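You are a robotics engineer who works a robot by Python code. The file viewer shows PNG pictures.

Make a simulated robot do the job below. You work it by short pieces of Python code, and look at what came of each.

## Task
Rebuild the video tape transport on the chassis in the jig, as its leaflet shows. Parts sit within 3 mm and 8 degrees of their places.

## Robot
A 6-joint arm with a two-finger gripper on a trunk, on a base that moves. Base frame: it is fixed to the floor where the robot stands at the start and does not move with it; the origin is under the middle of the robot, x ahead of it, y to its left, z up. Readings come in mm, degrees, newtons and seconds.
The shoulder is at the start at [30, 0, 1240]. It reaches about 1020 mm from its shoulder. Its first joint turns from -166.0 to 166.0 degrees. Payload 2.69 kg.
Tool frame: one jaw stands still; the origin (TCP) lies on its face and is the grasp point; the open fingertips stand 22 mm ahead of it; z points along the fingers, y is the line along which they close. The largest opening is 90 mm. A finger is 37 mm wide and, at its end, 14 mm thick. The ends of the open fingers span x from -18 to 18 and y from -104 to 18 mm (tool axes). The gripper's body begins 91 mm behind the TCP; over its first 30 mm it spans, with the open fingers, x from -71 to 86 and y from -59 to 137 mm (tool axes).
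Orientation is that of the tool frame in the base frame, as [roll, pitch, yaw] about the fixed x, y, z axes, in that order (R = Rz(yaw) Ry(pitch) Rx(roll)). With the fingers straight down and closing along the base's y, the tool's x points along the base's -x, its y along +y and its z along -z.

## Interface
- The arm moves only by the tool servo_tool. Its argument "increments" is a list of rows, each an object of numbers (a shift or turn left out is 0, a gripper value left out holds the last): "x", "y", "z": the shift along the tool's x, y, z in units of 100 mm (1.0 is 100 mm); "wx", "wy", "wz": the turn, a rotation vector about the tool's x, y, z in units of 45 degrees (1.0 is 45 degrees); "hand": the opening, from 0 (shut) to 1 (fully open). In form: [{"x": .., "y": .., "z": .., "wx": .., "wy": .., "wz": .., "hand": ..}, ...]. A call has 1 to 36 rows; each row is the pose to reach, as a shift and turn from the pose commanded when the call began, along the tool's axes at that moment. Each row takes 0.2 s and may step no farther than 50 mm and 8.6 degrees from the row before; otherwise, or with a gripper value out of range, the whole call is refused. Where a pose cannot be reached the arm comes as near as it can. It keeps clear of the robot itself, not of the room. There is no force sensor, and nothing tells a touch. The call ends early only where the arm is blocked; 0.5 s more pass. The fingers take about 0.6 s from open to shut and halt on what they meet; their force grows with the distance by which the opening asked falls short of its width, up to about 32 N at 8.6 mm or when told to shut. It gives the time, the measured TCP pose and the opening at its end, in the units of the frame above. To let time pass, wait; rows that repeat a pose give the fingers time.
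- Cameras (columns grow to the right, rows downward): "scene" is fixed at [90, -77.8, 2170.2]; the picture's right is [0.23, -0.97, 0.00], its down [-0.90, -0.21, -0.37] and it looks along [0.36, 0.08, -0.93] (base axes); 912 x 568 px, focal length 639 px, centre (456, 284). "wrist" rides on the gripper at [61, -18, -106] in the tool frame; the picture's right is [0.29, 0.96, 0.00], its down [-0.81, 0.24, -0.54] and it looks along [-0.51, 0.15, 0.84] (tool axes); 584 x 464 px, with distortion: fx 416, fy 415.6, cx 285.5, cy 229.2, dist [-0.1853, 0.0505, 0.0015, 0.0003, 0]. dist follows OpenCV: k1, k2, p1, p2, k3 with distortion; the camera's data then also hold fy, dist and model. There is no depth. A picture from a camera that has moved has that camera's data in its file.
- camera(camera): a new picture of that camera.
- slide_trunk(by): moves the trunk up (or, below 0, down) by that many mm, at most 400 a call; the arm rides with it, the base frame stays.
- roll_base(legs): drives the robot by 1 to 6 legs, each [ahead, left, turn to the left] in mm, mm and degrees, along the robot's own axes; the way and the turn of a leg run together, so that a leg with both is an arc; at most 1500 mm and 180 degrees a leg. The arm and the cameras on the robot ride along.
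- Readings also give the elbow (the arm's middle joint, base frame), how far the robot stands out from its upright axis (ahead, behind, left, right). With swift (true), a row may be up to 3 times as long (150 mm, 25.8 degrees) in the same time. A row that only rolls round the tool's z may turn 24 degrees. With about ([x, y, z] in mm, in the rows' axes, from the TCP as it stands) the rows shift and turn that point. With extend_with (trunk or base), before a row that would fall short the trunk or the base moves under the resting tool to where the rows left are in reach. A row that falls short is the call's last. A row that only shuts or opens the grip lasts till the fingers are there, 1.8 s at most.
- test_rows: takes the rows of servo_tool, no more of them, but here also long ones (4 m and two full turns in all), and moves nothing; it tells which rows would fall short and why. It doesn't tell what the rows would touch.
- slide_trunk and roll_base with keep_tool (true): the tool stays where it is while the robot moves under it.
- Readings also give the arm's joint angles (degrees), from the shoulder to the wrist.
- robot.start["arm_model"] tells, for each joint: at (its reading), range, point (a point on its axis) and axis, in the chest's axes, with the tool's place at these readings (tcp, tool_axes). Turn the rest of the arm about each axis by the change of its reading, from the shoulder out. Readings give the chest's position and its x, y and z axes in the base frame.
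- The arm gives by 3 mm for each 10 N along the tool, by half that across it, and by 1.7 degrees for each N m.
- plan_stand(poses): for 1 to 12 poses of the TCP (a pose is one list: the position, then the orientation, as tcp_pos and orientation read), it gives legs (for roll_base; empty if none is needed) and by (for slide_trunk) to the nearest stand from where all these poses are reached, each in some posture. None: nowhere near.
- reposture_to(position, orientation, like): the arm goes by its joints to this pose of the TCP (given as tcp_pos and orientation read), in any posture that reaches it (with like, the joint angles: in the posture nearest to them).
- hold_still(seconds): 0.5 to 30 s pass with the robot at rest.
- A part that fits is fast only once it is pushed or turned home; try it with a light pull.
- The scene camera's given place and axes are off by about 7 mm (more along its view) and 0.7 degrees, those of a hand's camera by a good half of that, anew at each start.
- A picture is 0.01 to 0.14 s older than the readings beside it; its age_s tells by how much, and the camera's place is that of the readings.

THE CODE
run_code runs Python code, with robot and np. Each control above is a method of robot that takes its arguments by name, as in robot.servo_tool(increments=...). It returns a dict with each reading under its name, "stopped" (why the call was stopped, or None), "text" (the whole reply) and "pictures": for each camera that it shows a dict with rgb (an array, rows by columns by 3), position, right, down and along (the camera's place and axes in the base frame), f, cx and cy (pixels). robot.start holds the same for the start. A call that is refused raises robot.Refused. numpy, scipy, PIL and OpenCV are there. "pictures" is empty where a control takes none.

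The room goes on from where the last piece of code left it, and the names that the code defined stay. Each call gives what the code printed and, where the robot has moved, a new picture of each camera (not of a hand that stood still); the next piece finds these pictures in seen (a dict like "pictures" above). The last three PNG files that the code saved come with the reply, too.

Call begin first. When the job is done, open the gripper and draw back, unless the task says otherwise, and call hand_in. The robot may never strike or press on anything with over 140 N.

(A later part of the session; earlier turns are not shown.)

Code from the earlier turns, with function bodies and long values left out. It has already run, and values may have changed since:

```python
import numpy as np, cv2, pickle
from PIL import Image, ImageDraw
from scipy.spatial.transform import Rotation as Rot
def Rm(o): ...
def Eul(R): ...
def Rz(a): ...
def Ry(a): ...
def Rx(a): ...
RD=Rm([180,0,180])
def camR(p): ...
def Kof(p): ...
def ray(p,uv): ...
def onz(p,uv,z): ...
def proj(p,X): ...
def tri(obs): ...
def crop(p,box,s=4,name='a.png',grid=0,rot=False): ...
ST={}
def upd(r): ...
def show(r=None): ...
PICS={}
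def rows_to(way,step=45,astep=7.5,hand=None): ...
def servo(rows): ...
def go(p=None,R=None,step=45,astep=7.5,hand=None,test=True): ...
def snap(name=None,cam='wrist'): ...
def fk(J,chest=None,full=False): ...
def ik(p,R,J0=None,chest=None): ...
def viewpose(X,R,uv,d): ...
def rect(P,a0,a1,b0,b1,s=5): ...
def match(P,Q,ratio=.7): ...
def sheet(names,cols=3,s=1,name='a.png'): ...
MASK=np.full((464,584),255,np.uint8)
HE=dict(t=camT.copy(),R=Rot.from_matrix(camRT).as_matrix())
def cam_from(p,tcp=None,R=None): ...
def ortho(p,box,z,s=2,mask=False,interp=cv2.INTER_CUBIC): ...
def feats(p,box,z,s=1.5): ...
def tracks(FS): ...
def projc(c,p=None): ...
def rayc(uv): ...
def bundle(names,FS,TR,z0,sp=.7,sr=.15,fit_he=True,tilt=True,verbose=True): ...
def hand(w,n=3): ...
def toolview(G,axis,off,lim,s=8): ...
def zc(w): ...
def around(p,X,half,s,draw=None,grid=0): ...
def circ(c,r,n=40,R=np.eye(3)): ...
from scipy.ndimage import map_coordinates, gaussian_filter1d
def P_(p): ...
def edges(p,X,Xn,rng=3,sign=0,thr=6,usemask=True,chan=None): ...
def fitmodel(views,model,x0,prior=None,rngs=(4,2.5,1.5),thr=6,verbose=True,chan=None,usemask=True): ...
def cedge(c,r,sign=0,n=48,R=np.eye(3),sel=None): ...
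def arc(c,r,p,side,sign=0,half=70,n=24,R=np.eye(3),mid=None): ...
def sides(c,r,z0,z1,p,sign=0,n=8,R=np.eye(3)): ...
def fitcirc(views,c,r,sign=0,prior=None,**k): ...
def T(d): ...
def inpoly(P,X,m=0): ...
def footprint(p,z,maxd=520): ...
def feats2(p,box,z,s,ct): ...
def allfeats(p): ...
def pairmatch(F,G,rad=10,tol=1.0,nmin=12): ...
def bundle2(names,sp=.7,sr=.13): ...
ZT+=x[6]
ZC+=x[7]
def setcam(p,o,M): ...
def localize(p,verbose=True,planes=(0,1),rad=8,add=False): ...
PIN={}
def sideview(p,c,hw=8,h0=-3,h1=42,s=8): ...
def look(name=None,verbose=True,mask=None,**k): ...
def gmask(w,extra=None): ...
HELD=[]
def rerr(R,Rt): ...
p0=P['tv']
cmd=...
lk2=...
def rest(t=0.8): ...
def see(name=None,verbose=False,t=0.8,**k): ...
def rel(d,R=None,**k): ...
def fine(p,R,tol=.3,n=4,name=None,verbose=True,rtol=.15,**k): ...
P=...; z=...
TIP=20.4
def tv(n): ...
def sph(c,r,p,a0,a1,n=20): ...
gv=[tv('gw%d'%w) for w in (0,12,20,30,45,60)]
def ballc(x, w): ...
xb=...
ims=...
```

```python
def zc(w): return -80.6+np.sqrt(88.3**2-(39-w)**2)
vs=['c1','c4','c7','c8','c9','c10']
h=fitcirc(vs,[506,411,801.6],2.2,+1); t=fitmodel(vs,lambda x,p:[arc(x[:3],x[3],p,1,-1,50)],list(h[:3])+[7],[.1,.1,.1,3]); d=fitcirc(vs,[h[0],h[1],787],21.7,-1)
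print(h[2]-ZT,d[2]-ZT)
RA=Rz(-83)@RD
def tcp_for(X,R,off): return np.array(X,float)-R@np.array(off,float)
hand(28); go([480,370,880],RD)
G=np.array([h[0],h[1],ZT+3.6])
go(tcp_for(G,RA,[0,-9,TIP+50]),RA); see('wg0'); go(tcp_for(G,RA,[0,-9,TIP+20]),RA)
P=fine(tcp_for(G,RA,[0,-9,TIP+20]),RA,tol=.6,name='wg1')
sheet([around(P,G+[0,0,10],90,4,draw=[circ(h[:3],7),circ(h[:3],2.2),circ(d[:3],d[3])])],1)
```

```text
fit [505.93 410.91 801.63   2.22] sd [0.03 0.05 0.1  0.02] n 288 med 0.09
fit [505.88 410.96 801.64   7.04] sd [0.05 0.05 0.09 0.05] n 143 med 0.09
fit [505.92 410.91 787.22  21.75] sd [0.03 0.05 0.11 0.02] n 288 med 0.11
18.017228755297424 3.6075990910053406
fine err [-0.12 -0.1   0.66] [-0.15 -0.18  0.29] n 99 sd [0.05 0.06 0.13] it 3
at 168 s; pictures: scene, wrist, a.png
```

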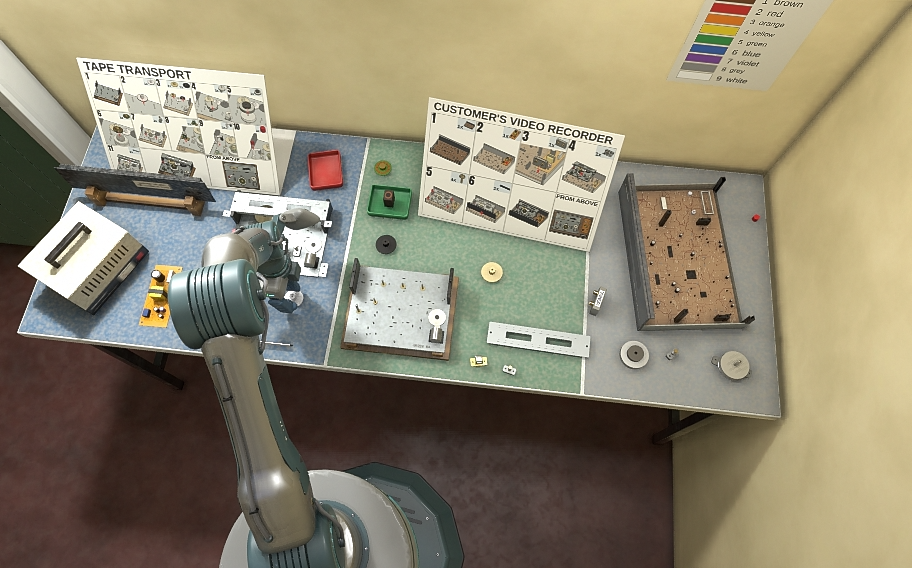

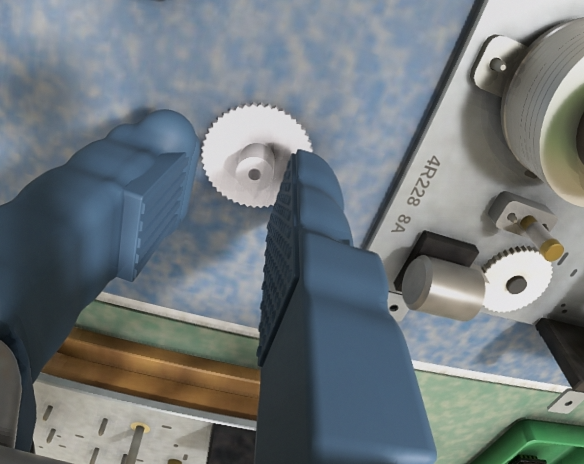

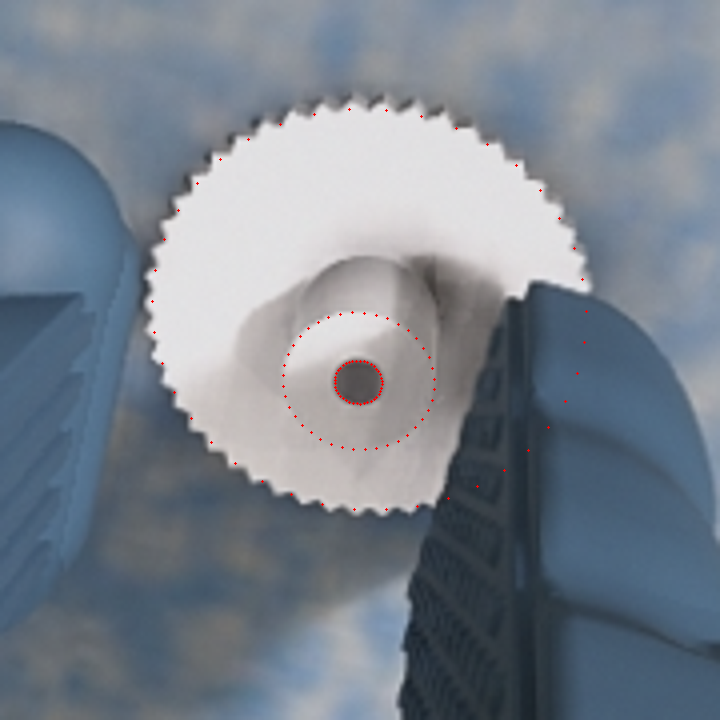

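```python
go(tcp_for(G,RA,[0,-8.5,TIP+3]),RA,step=8); P=fine(tcp_for(G,RA,[0,-7.6,TIP+.3]),RA,tol=.3,rtol=.5,name='wg2')
hand(18); hand(9,4); P=see('wg3'); print(ST['w'],P['tv']-tcp_for(G,RA,[0,-7.6,TIP+.3]))
sheet([around(PICS[n],G+[0,0,10],90,4,draw=[circ(h[:3],7),circ(h[:3],2.2),circ(d[:3],d[3])]) for n in ('wg2','wg3')],2)
```

```text
fine err [ 0.25 -0.14  0.17] [-0.22 -0.18  0.14] n 78 sd [0.06 0.04 0.14] it 3
8.4 [0.7  0.15 3.84]
at 179 s; pictures: scene, wrist, a.png
```

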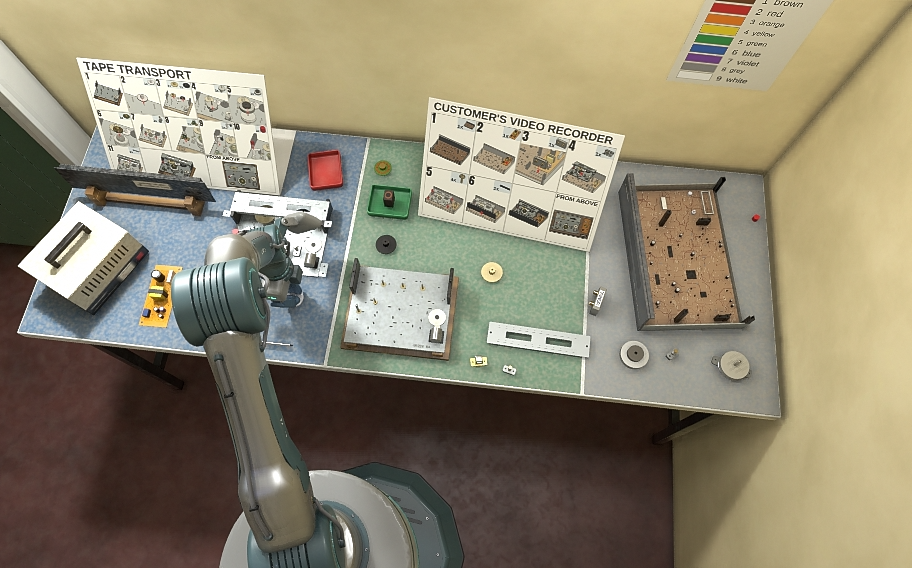

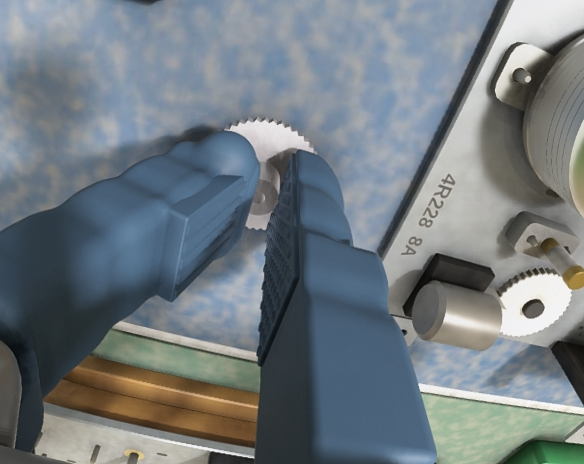

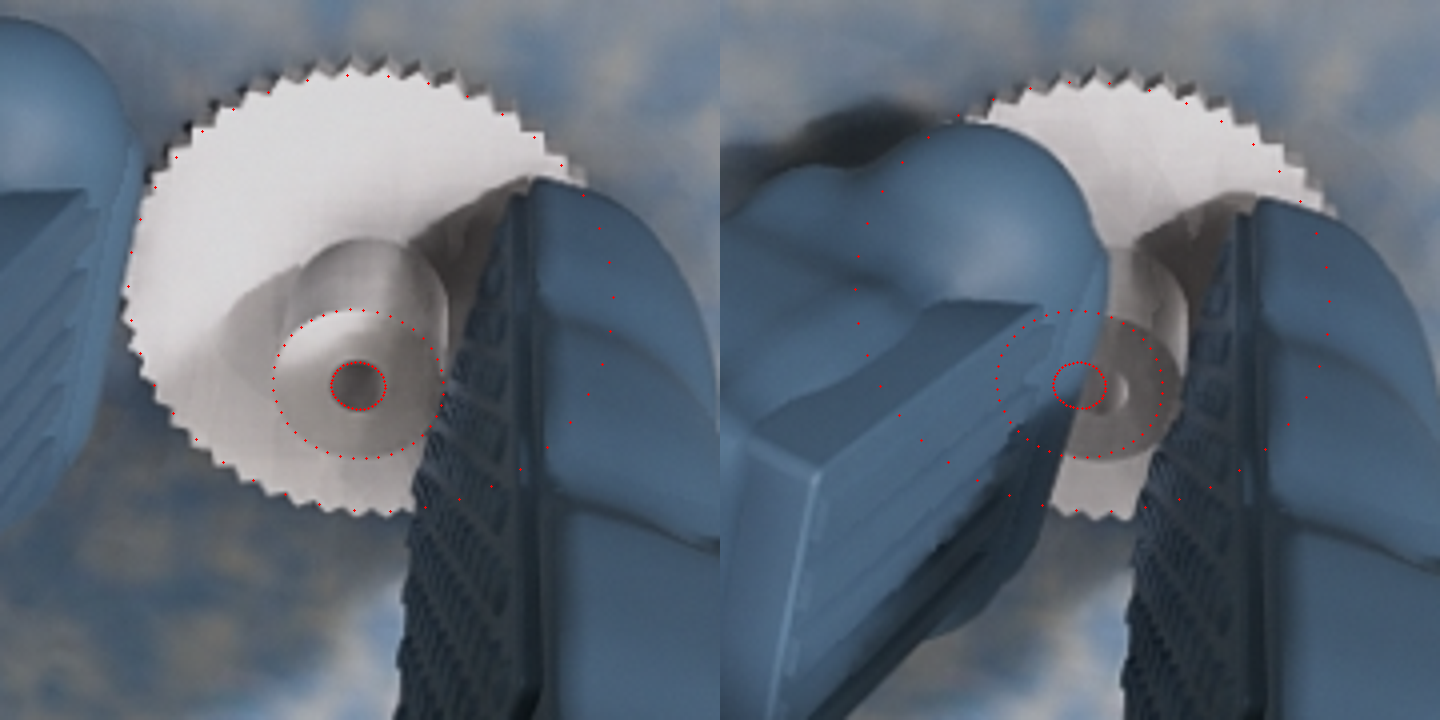

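```python
rel([0,0,2]); hand(22); P=see('wg4'); 
def gearfit(P,c,free=False,verbose=True):
    def model(x,p):
        R=Rot.from_rotvec(np.radians([x[3],x[4],0])).as_matrix(); top=x[:3]
        return [cedge(top,2.22,0,16,R),cedge(top,7.04,0,24,R),cedge(top-R[:,2]*14.4,21.9,0,96,R)]
    return fitmodel([P],model,list(c)+[0,0],[3,3,3,3,3] if free else [3,3,.01,.01,.01],rngs=(6,4,2.5),verbose=verbose)
g=gearfit(P,h[:3]+[1.5,0,0]); G=np.array([g[0],g[1],ZT+3.6])
P=fine(tcp_for(G,RA,[0,-7.2,TIP+1]),RA,tol=.3,rtol=.5); rel([0,0,-2]); P=see(); print('tip over disc',P['tv'][2]-TIP-G[2]); p0=P['tv']
hand(16.5); hand(12.5,2)
for i in range(4):
    P=look('wg5',False); print(ST['r']['t'],ST['w'],P['tv']-p0); rest(1.5)
sheet([around(PICS[n],G+[0,0,10],90,4,draw=[circ(g[:3],7),circ(g[:3],2.2),circ(g[:3]-[0,0,14.4],21.9)]) for n in ('wg4','wg5')],2)
```

```text
fit [506.84 410.14 801.63   0.     0.  ] sd [0.08 0.09 0.01 0.01 0.01] n 26 med 0.94
fine err [ 0.01 -0.32  0.01] [ 0.04  0.14 -0.36] n 73 sd [0.06 0.05 0.15] it 3
tip over disc -0.07794212086389507
190.0 13.4 [-0.2  -0.62  1.09]
191.5 12.9 [-0.22 -0.48  1.2 ]
193.0 12.9 [-0.19 -0.45  1.16]
194.5 12.9 [-0.11 -0.36  1.16]
at 196 s; pictures: scene, wrist, a.png
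```

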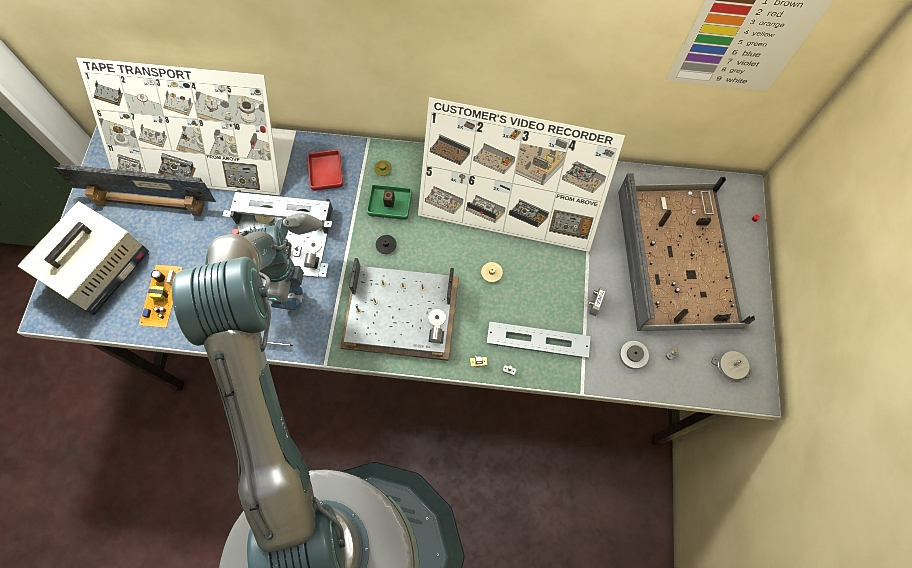

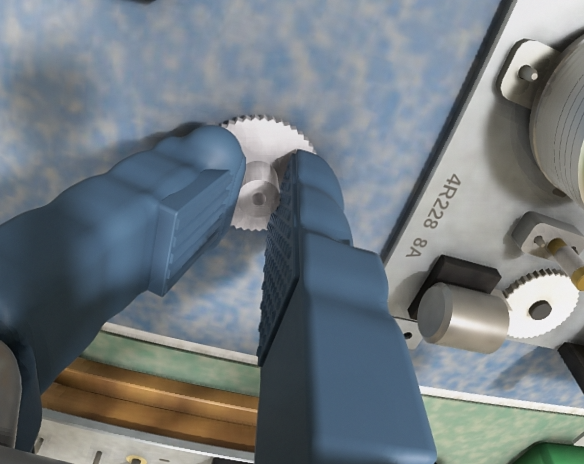

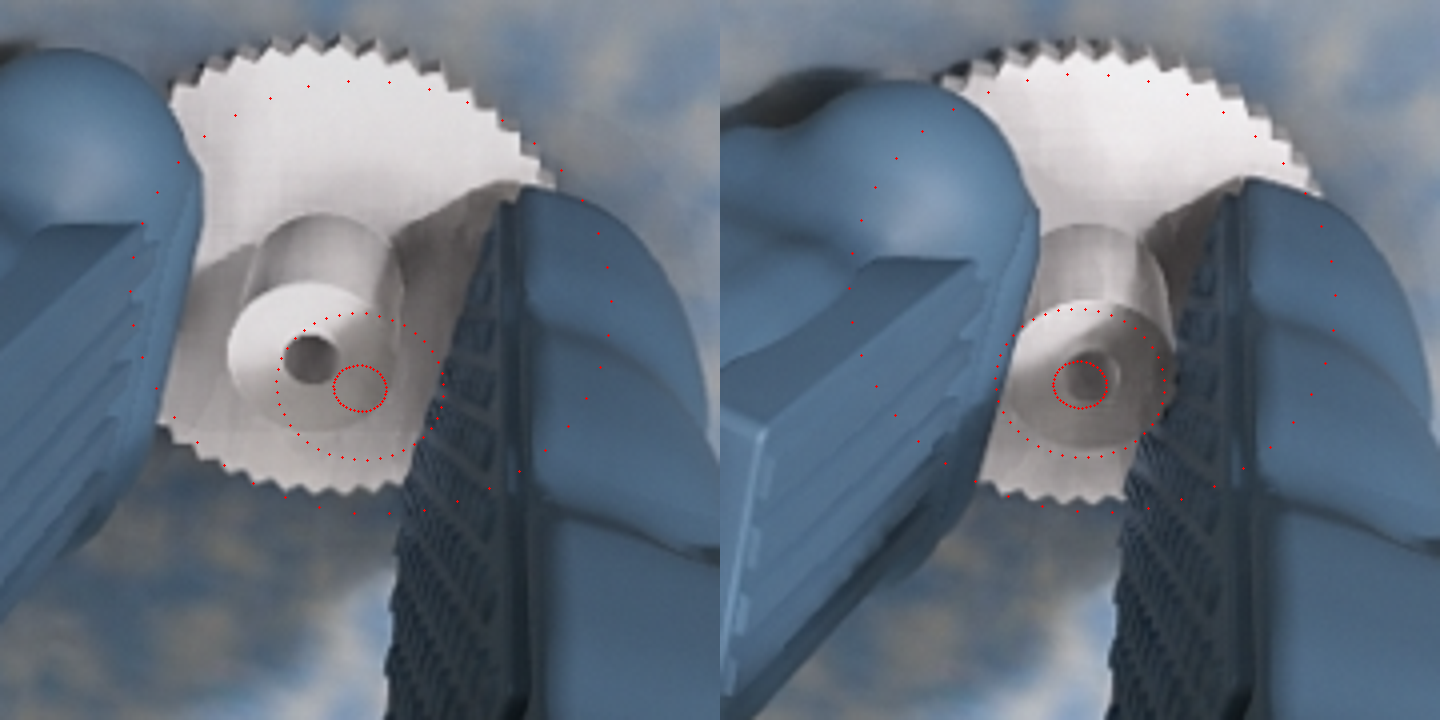

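```python
def totool(P,X): return (np.array(X)-P['tv'])@P['Rv']
def gearmodel(x,p):
    R=Rot.from_rotvec(np.radians([x[3],x[4],0])).as_matrix(); top=np.array(x[:3])
    return [cedge(top,2.22,0,20,R),cedge(top,7.04,0,30,R),arc(top-R[:,2]*15,7,p,1,0,60,12,R),sides(top,7,-14,-1,p,0,6,R),cedge(top-R[:,2]*15,22,0,120,R)]
def overlay(P,model,x,half=90,s=4,c=None):
    return around(P,x[:3] if c is None else c,half,s,draw=[m[0] for m in model(x,P)])
P=PICS['wg5']; u=proj(P,g[:3])+[3.2,-2]; c=onz(P,u,g[2]); P['mask']=MASK.copy()
cv2.fillPoly(P['mask'],[np.array([(0,200),(150,120),(215,115),(240,135),(250,160),(235,235),(170,300),(0,464)])],0)
xg=fitmodel([P],gearmodel,list(c)+[0,0],[3,3,3,3,3],rngs=(4,2.5,2)); print(totool(P,xg[:3]),xg[2]-ZT)
P4=PICS['wg4']; c4=onz(P4,proj(P4,g[:3])+[-12.5,-7],g[2]); xg4=fitmodel([P4],gearmodel,list(c4)+[0,0],[3,3,3,3,3],rngs=(4,2.5,2)); print(totool(P4,xg4[:3]),xg4[2]-ZT)
sheet([overlay(P4,gearmodel,xg4),overlay(P,gearmodel,xg)],2)
```

```text
fit [507.13 412.04 803.14  -1.13   4.24] sd [0.07 0.14 0.29 0.25 0.53] n 72 med 0.4
[ 2.04 -6.53  5.56] 19.53008451991093
fit [502.18 410.74 801.    -0.79  -0.3 ] sd [0.05 0.13 0.27 0.2  0.31] n 101 med 0.24
[  0.94 -11.25   9.38] 17.387305086391052
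at 196 s; pictures: a.png
```

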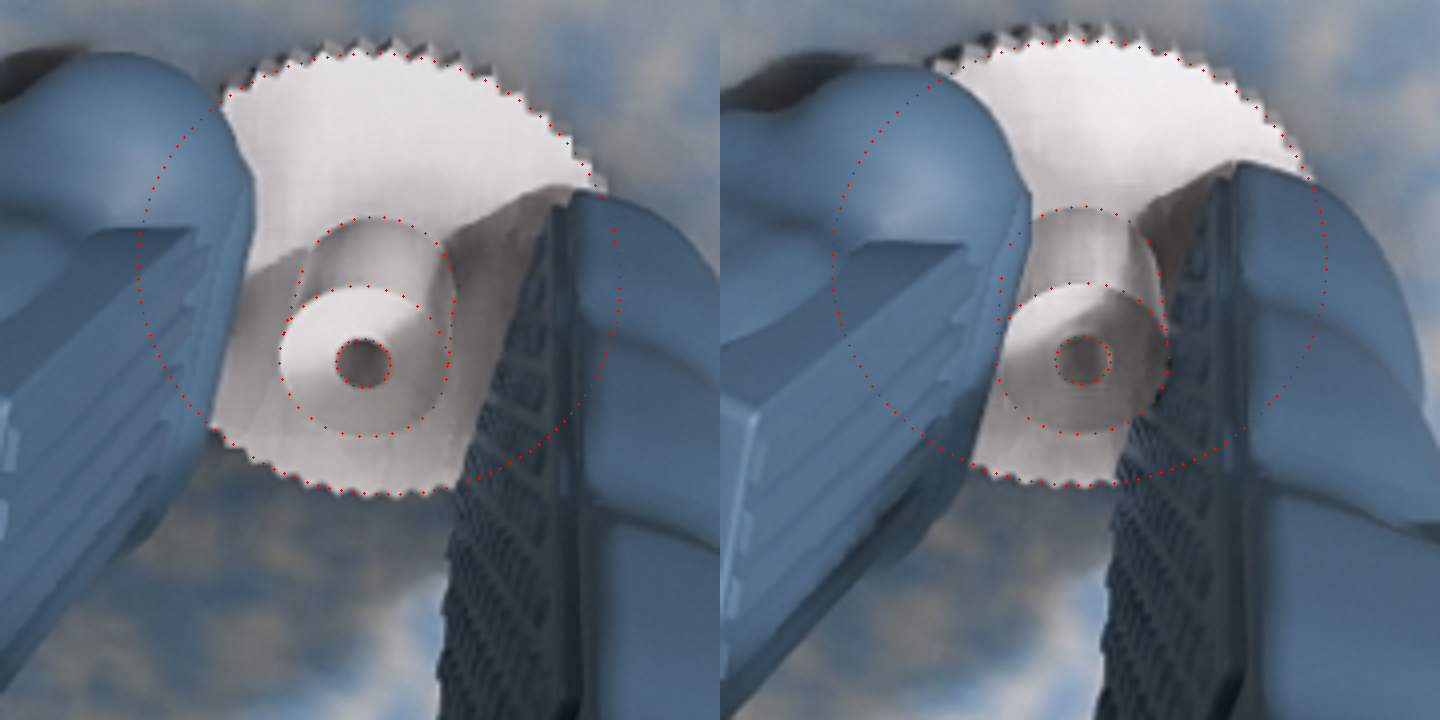

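```python
def inhand(model,x,name=None,mask=None,prior=None,rngs=(4,2.5,2),**k):
    p=tv(snap(name) if not isinstance(name,dict) else name)
    if mask is not None: p['mask']=mask
    return p,fitmodel([p],model,x,prior,rngs=rngs,**k)
FL=np.diag([-1.,1,-1])
def gearT(x,p):
    R=Rot.from_rotvec(np.radians([x[3],x[4],0])).as_matrix()@FL; top=np.array(x[:3])
    return [cedge(top,2.22,0,20,R),cedge(top,7.04,0,30,R),arc(top-R[:,2]*15,7,p,1,0,60,12,R),sides(top,7,-14,-1,p,0,6,R),cedge(top-R[:,2]*15,22,0,120,R)]
M13=P['mask']
rel([0,0,6],step=3); xt=np.array([2,-6.5,5.6,3,0])
for i in range(3):
    rest(1.5); p,xt=inhand(gearT,xt,None,M13,[3,3,3,3,3]); print(ST['r']['t'],ST['w'])
sheet([overlay(p,gearT,xt)],1)
```

```text
fit [ 2.12 -6.08  5.6   6.22 -1.06] sd [0.15 0.06 0.32 0.54 0.24] n 74 med 0.51
198.2 12.9
fit [ 2.22 -6.08  5.42  6.58 -0.94] sd [0.17 0.06 0.34 0.63 0.25] n 70 med 0.58
199.7 12.9
fit [ 2.09 -6.06  5.66  6.2  -1.1 ] sd [0.15 0.06 0.31 0.54 0.23] n 74 med 0.51
201.2 12.9
at 201 s; pictures: scene, wrist, a.png
```

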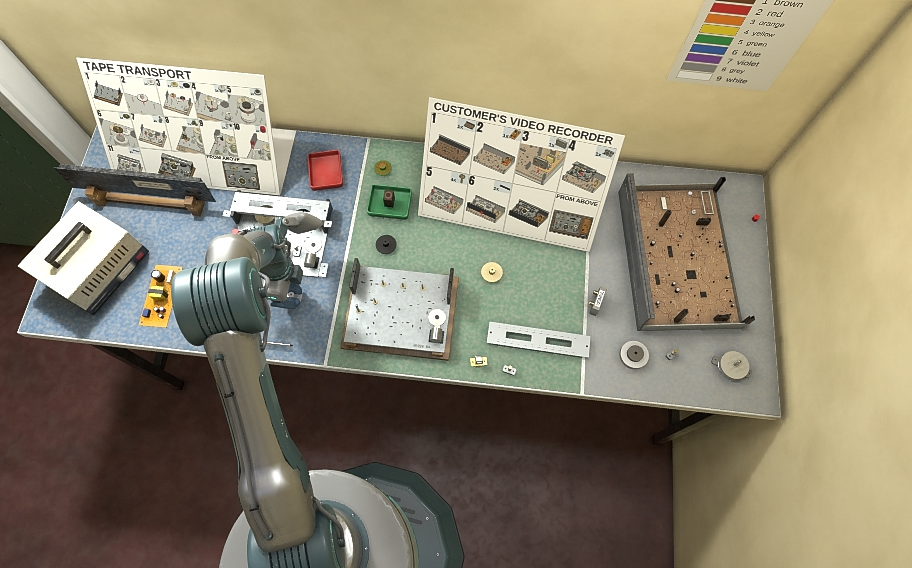

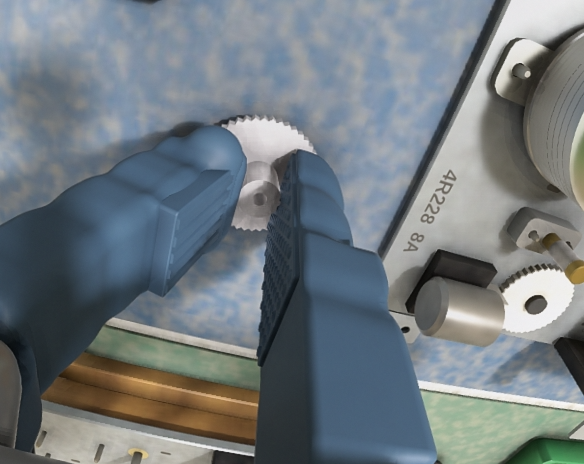

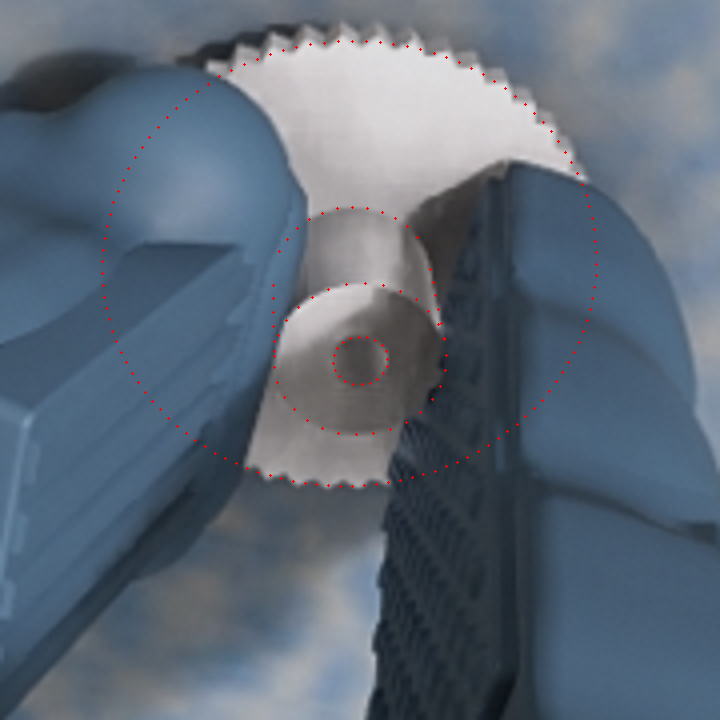

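```python
P=PICS['c4']; th=np.linspace(0,2*np.pi,1440,endpoint=False); rr=np.arange(19,25,.05)
for n in ('c4','wg1'):
    P=PICS[n]; c=np.array([h[0],h[1],ZT+3])
    X=c+np.stack([np.outer(np.cos(th),rr),np.outer(np.sin(th),rr),np.zeros((len(th),len(rr)))],-1).reshape(-1,3)
    uv=proj(P,X); I=map_coordinates(P['rgb'][...,0].astype(float),[uv[:,1],uv[:,0]],order=1).reshape(len(th),-1)
    r=19+.05*np.clip((I-I[:,-1:])/(I[:,:1]-I[:,-1:]),0,1).sum(1); F=np.abs(np.fft.rfft(np.clip(r,20.5,23)-22))/720; print(np.argsort(-F[10:])[:3]+10,F[10:].max(),np.median(r))
    if n=='wg1': Image.fromarray(np.vstack([cv2.resize(I.T.astype('uint8')[:,:360],(1440,240)),cv2.resize(I.T.astype('uint8')[:,360:720],(1440,240))])).save('a.png')
rest(10); p,xt=inhand(gearT,xt,None,M13,[3,3,3,3,3])
```

```text
[48 29 39] 0.3310938468997134 22.028766286962682
[48 19 18] 0.2730732629603534 22.104694024252794
fit [ 2.21 -6.08  5.44  6.37 -1.09] sd [0.16 0.07 0.32 0.59 0.24] n 70 med 0.51
at 211 s; pictures: scene, wrist, a.png
```

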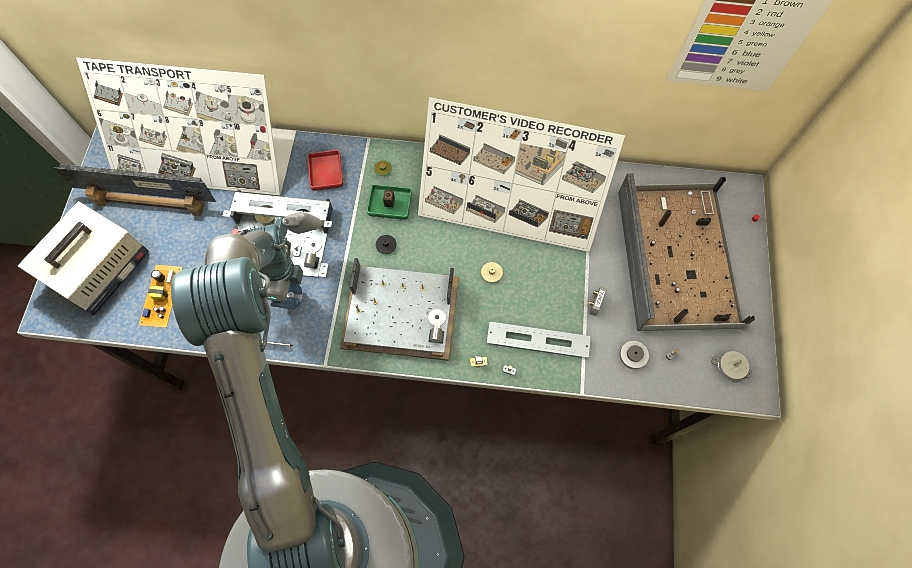

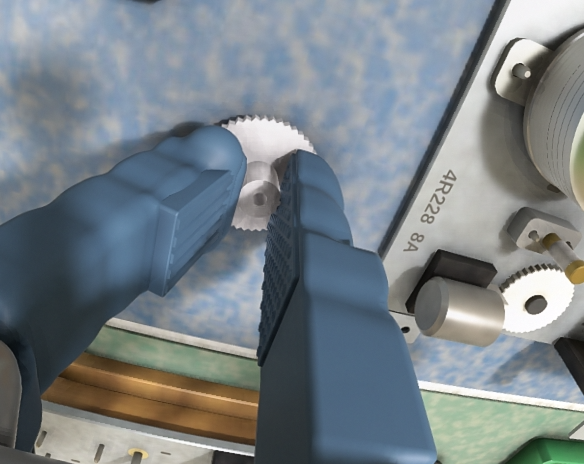

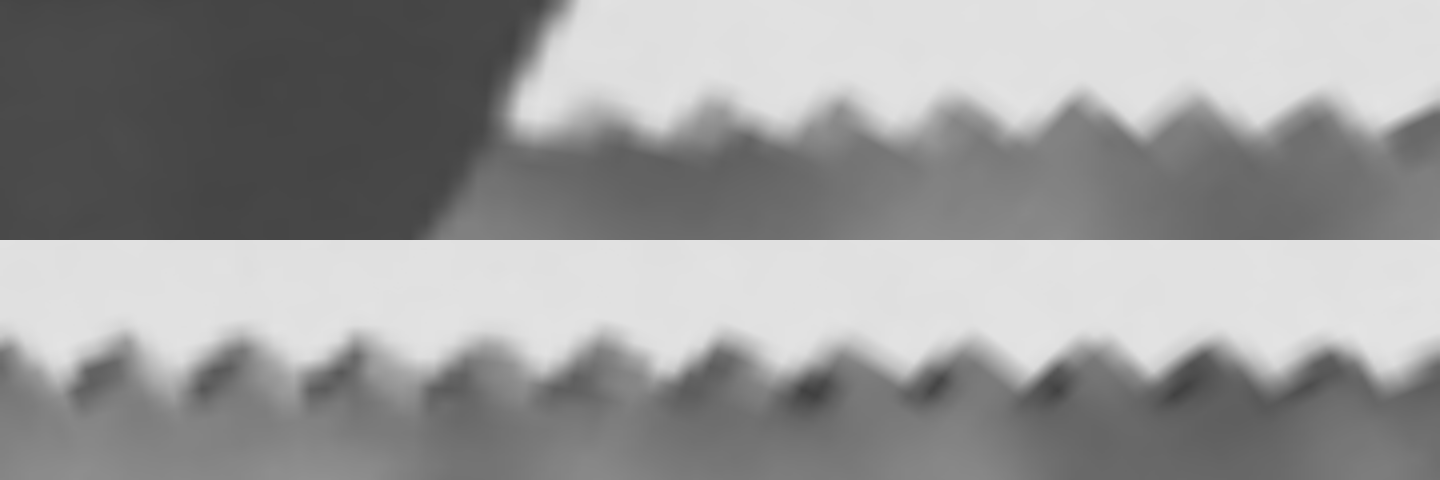

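```python
def teeth(c,R,ph,r0=21.2,r1=22.8,N=48):
    X=[];Xn=[]
    for k in range(N):
        a=np.radians(ph)+2*np.pi*k/N; tip=r1*np.array([np.cos(a),np.sin(a),0])
        for s_ in (-1,1):
            b=a+s_*np.pi/N; root=r0*np.array([np.cos(b),np.sin(b),0]); e_=tip-root; n=np.array([e_[1],-e_[0],0]); n*=np.sign(n@tip)/np.linalg.norm(n)
            X.append(root+.5*e_); Xn.append(root+.5*e_+.3*n)
    return c+np.array(X)@R.T,c+np.array(Xn)@R.T,-1
def gearT2(x,p):
    R=Rot.from_rotvec(np.radians([x[3],x[4],0])).as_matrix()@FL; top=np.array(x[:3])
    return [cedge(top,2.22,0,20,R),cedge(top,7.02,0,30,R),arc(top-R[:,2]*15,7,p,1,0,60,12,R),sides(top,7,-14,-1,p,0,6,R),teeth(top-R[:,2]*15,R,x[5])]
def score(p,model,x,rng=1.2):
    return sum(len(edges(p,X,Xn,rng,sg,10)[0]) for X,Xn,sg in model(x,p))
def gearpose(p,x0):
    best=None
    for ph in np.arange(0,7.5,1.25):
        x=fitmodel([p],gearT2,list(x0[:5])+[ph],[2,2,2,3,3,3],rngs=(1.5,1.5,1),verbose=False); s_=score(p,gearT2,x,.6)
        if best is None or s_>best[0]: best=(s_,x)
    x=best[1]; R=Rot.from_rotvec(np.radians([x[3],x[4],0])).as_matrix(); print(best[0],x,'bottom',x[:3]+R[:,2]*18); return x
p2=tv('wg2'); p2['mask']=M13; x2=gearpose(p2,list(totool(PICS['wg2'],h[:3]))+[0,0]); print('truth',totool(PICS['wg2'],h[:3]),totool(PICS['wg2'],h[:3]-[0,0,18]))
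xt=gearpose(p,xt); xt=gearpose(p,xt)
sheet([overlay(p2,gearT2,x2,70,6),overlay(p,gearT2,xt,70,6,c=xt[:3]+[0,0,8])],2)
```

```text
56 [ 0.02 -7.95  6.77 -0.28 -0.56  4.07] bottom [-0.16 -7.86 24.77]
truth [ 0.21 -7.84  6.44] [ 0.29 -7.89 24.44]
54 [ 2.27 -6.1   5.28  6.59 -0.85  1.4 ] bottom [ 2.01 -8.17 23.16]
54 [ 2.28 -6.1   5.26  6.61 -0.85  1.4 ] bottom [ 2.01 -8.17 23.14]
at 211 s; pictures: a.png
```

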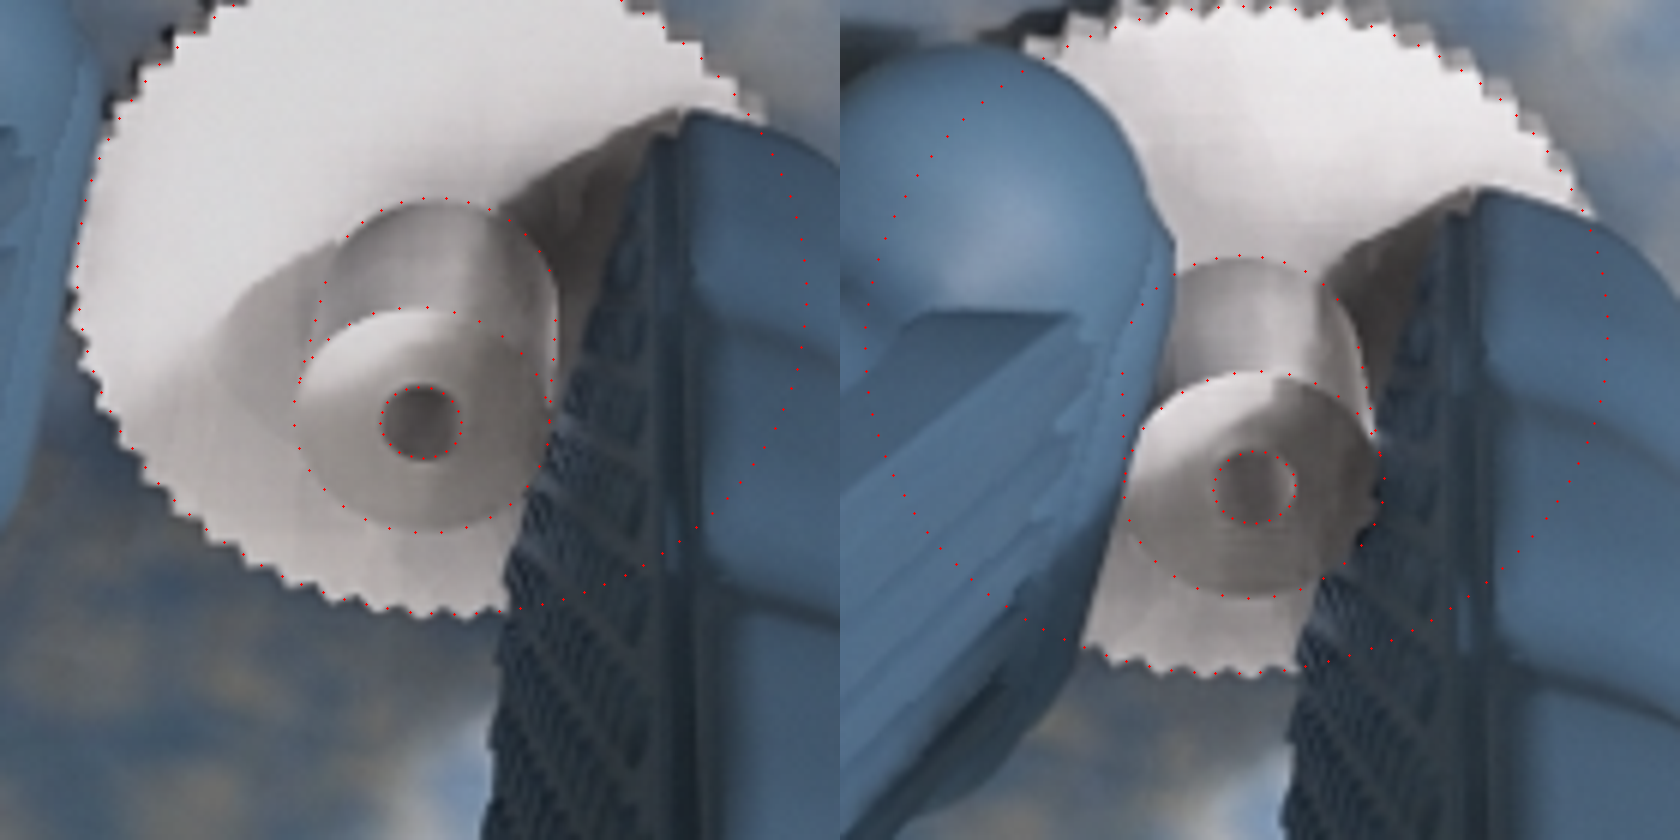

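```python
gl=r'''
def glide(p,R=None,v=60,w=25,nmin=3):
    """eased straight move; v mm/s and w deg/s are mean speeds"""
    p=np.array(p,float); p0,R0=ST['p'].copy(),ST['R'].copy(); R=R0 if R is None else R
    rv=Rot.from_matrix(R0.T@R).as_rotvec(); n=int(min(36,max(nmin,np.ceil(np.linalg.norm(p-p0)/v/.2),np.ceil(np.degrees(np.linalg.norm(rv))/w/.2))))
    s=(1-np.cos(np.pi*np.arange(1,n+1)/n))/2; rows=[]
    for f in s:
        d=R0.T@(p-p0)*f/100; q=np.degrees(rv)*f/45
        rows.append(dict(x=float(d[0]),y=float(d[1]),z=float(d[2]),wx=float(q[0]),wy=float(q[1]),wz=float(q[2])))
    if np.linalg.norm(p-p0)>25 or np.linalg.norm(rv)>.1:
        t=robot.test_rows(increments=rows)['text']
        if not t.startswith('every row is in reach'): raise Exception(t)
    r=servo(rows)
    if r['stopped']: raise Exception('stopped: '+str(r['stopped']))
    return r
def fine(p,R,tol=.3,n=4,name=None,verbose=True,rtol=.5,off=(0,0,0),ztol=None,**k):
    """bring the tool point off to p"""
    p=np.array(p,float); off=np.array(off,float); P=see(name,**k); T=np.array([tol,tol,ztol or tol])
    for i in range(n+1):
        e=p-(P['tv']+P['Rv']@off); re=rerr(R,P['Rv'])
        if (np.all(np.abs(e)<T) and np.abs(re).max()<rtol) or i==n: break
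        Rn=R if np.abs(re).max()>=rtol*.7 else P['Rv']
        glide(p-Rn@off,Rn,v=20,nmin=2); P=see(name,**k)
    if verbose: print('fine err',-e,-re,'n',P['nloc'],'sd',P['sd'][:3],'it',i)
    return P
'''
exec(gl)
HELD[:]=[np.r_[circ([2,-8,21],25),circ([2,-8,3],9)]]
Rg=Rot.from_rotvec(np.radians([xt[3]+.1,xt[4]+.4,0])).as_matrix(); RP=RA@Rg.T; offb=np.array([2.3,-8.2,22.9])
look(verbose=False); glide(ST['p']+[0,0,125],RP,v=50)
tg=np.array([*PIN['idler'][:2],ZC+21])
glide(tcp_for(tg+[0,0,70],RP,offb),RP,v=60); P=see('wg6'); print(ST['w'])
glide(tcp_for(tg+[0,0,15],RP,offb),RP,v=40); P=fine(tg+[0,0,15],RP,off=offb,tol=.5,name='wg7')
p=tv(P); p['mask']=M13; xt=gearpose(p,xt)
```

```text
12.9
fine err [-0.24 -0.07 -0.09] [-0.12  0.02 -0.01] n 212 sd [0.06 0.04 0.07] it 2
35 [ 3.26 -6.48  3.37  6.77  1.9   2.94] bottom [ 3.86 -8.6  21.23]
at 225 s; pictures: scene, wrist
```

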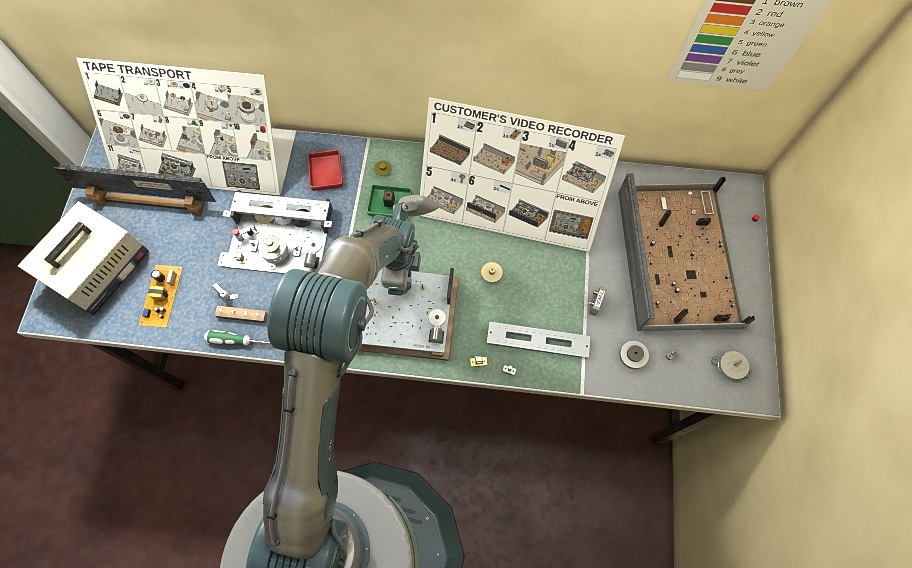

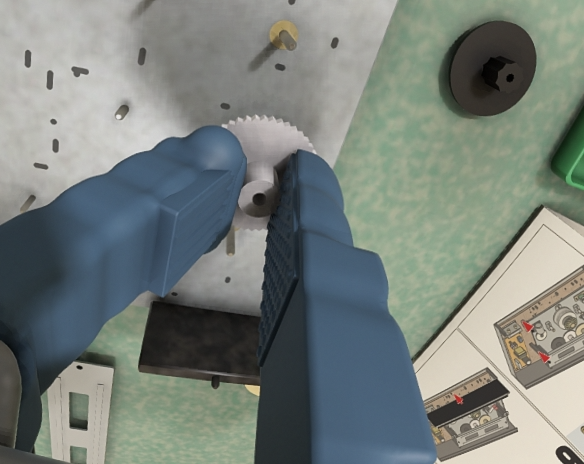

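```python
xt=np.array([2.28,-6.1,5.26,6.61,-.85,1.4]); p6=tv('wg6')
sheet([overlay(q,gearT2,xt,70,6,c=xt[:3]+[0,0,8]) for q in (p6,p)],2)
```

```text
at 225 s; pictures: a.png
```

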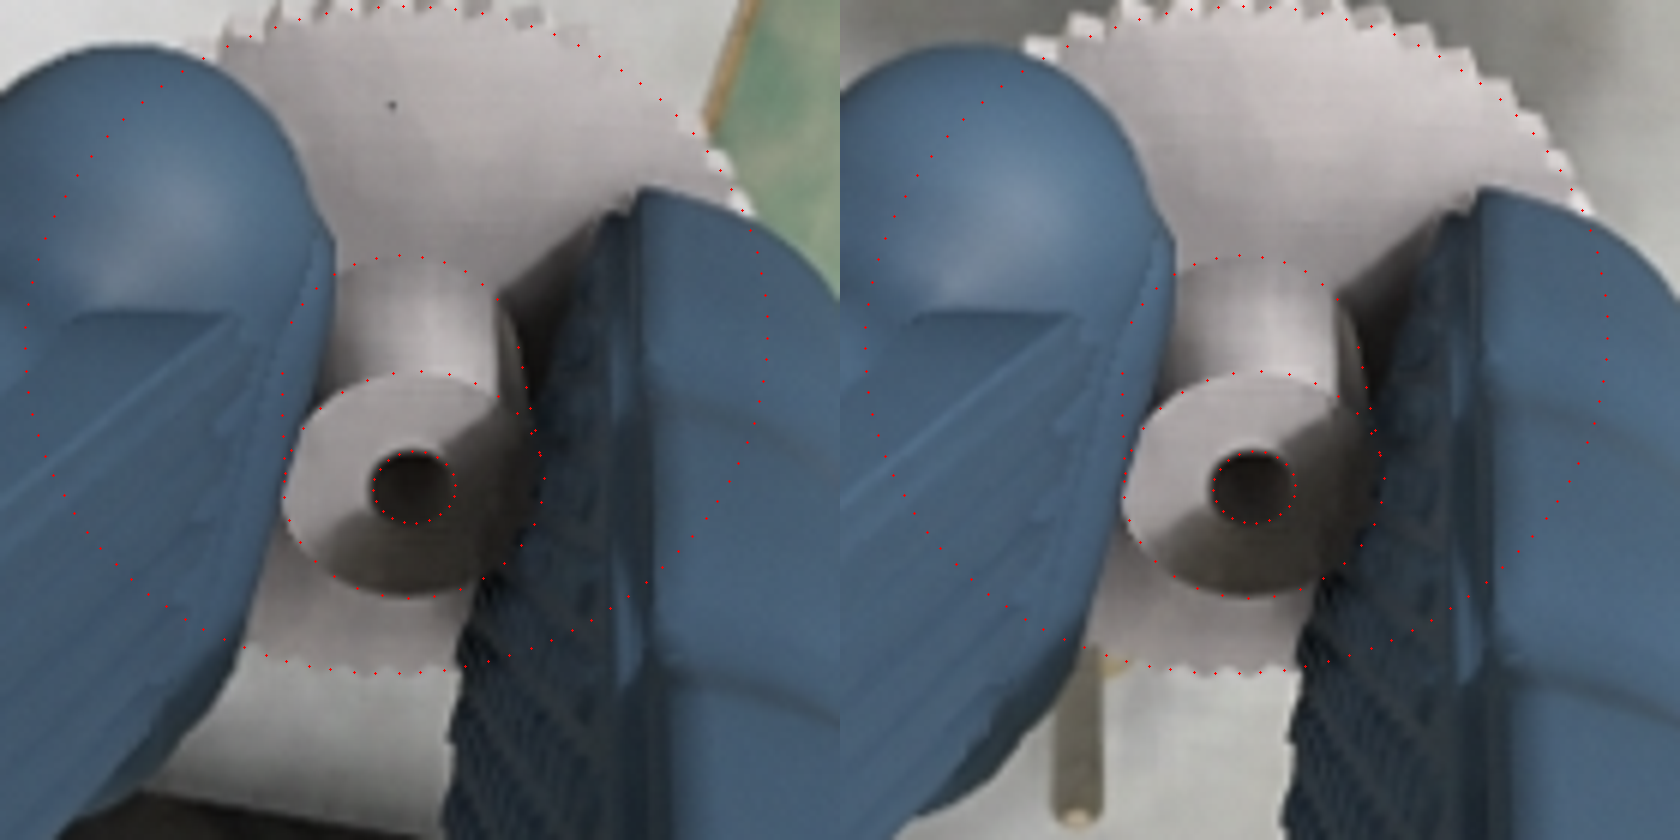

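```python
ds=r'''
def descend(tg,R,off,depths,lim=1.0,corr=.7,tag='d',**k):
    """depths: heights of the point off over tg; xy is corrected on the way"""
    out=[]; P=see(**k); zc_=(P['tv']+P['Rv']@off)[2]
    for i,dz in enumerate(depths):
        q=P['tv']+P['Rv']@off; e=tg+[0,0,dz]-q; mv=np.array([corr*e[0],corr*e[1],tg[2]+dz-zc_]); zc_=tg[2]+dz
        glide(ST['p']+mv,v=12,nmin=2); P=see(tag+str(i),**k); q=P['tv']+P['Rv']@off; out.append(P)
        print('cmd %.1f'%dz,'at',q-tg,'rot',rerr(P['Rv'],R),'w',ST['w'],'n',P['nloc'])
        if q[2]-zc_>lim: print('lagging'); break
    return out
'''
exec(ds)
glide(tcp_for(tg+[0,0,2],RP,offb),RP,v=15); P=fine(tg+[0,0,2],RP,off=offb,tol=.25,ztol=.8)
out=descend(tg,RP,offb,[0,-1.5,-3,-5],lim=1.2)
sheet([overlay(tv(q),gearT2,xt,70,3,c=xt[:3]+[0,0,8]) for q in out],4)
```

```text
fine err [ 0.24  0.23 -0.08] [-0.15  0.19 -0.02] n 189 sd [0.06 0.06 0.09] it 4
cmd 0.0 at [-0.53 -0.13  0.33] rot [-0.13  0.17 -0.02] w 12.9 n 202
cmd -1.5 at [ 0.34 -0.25 -1.18] rot [-0.13  0.19 -0.01] w 12.9 n 171
cmd -3.0 at [ 0.46 -0.42 -2.77] rot [-0.16  0.16 -0.03] w 12.9 n 181
cmd -5.0 at [ 0.03  0.28 -4.75] rot [-0.14  0.17 -0.04] w 12.9 n 173
at 240 s; pictures: scene, wrist, a.png
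```

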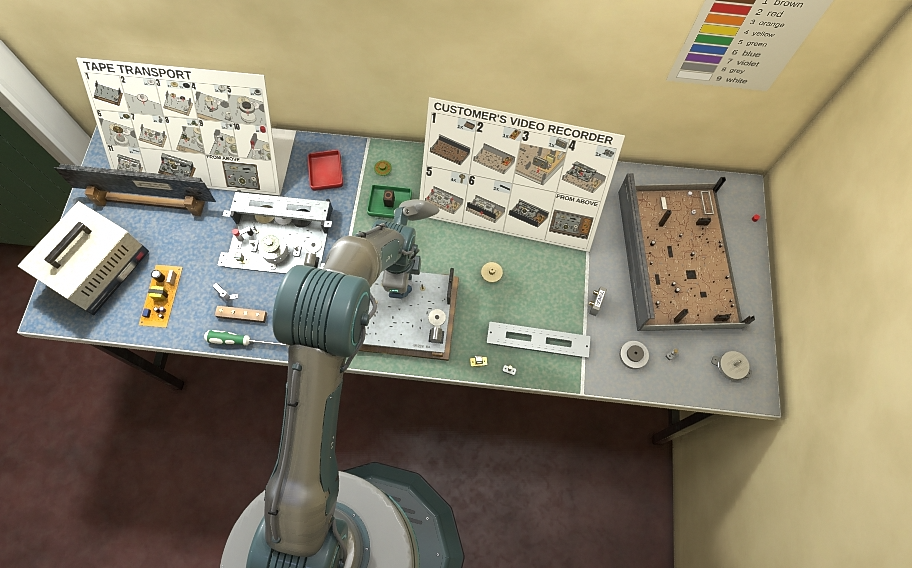

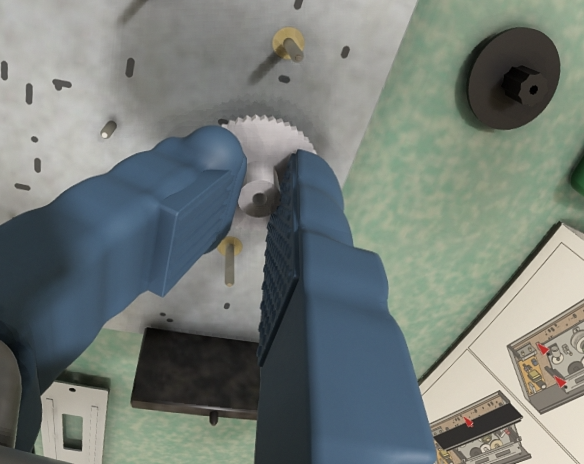

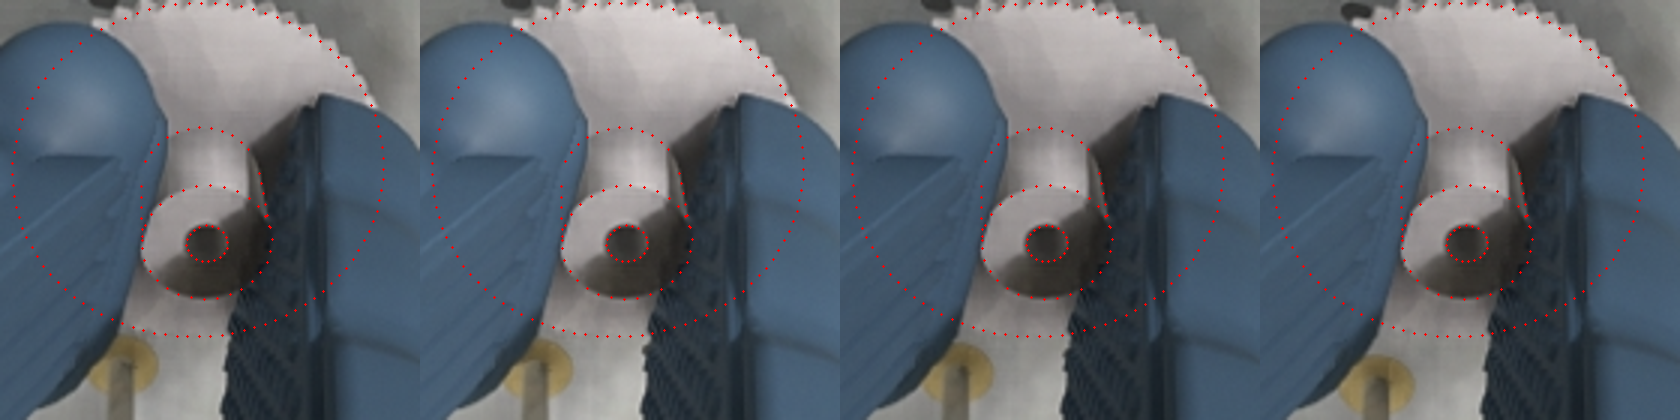

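```python
out=descend(tg,RP,offb,[-10,-15,-18,-20,-21,-22],lim=.9,corr=.5)
sheet([overlay(tv(q),gearT2,xt,70,4,c=xt[:3]+[0,0,8]) for q in out],3)
```

```text
cmd -10.0 at [-0.45 -0.11 -9.36] rot [-0.14  0.12 -0.06] w 12.9 n 171
cmd -15.0 at [ -0.37  -0.07 -15.02] rot [-0.15  0.22 -0.03] w 12.9 n 164
cmd -18.0 at [ -0.37   0.01 -18.65] rot [-0.14  0.27 -0.02] w 12.9 n 148
cmd -20.0 at [  0.08   0.59 -20.95] rot [-0.18  0.13 -0.04] w 12.9 n 151
cmd -21.0 at [ -0.11   0.49 -20.86] rot [-0.15  0.22 -0.03] w 12.9 n 154
cmd -22.0 at [ -0.09   0.46 -20.95] rot [-0.13  0.2  -0.04] w 12.9 n 151
lagging
at 250 s; pictures: scene, wrist, a.png
```

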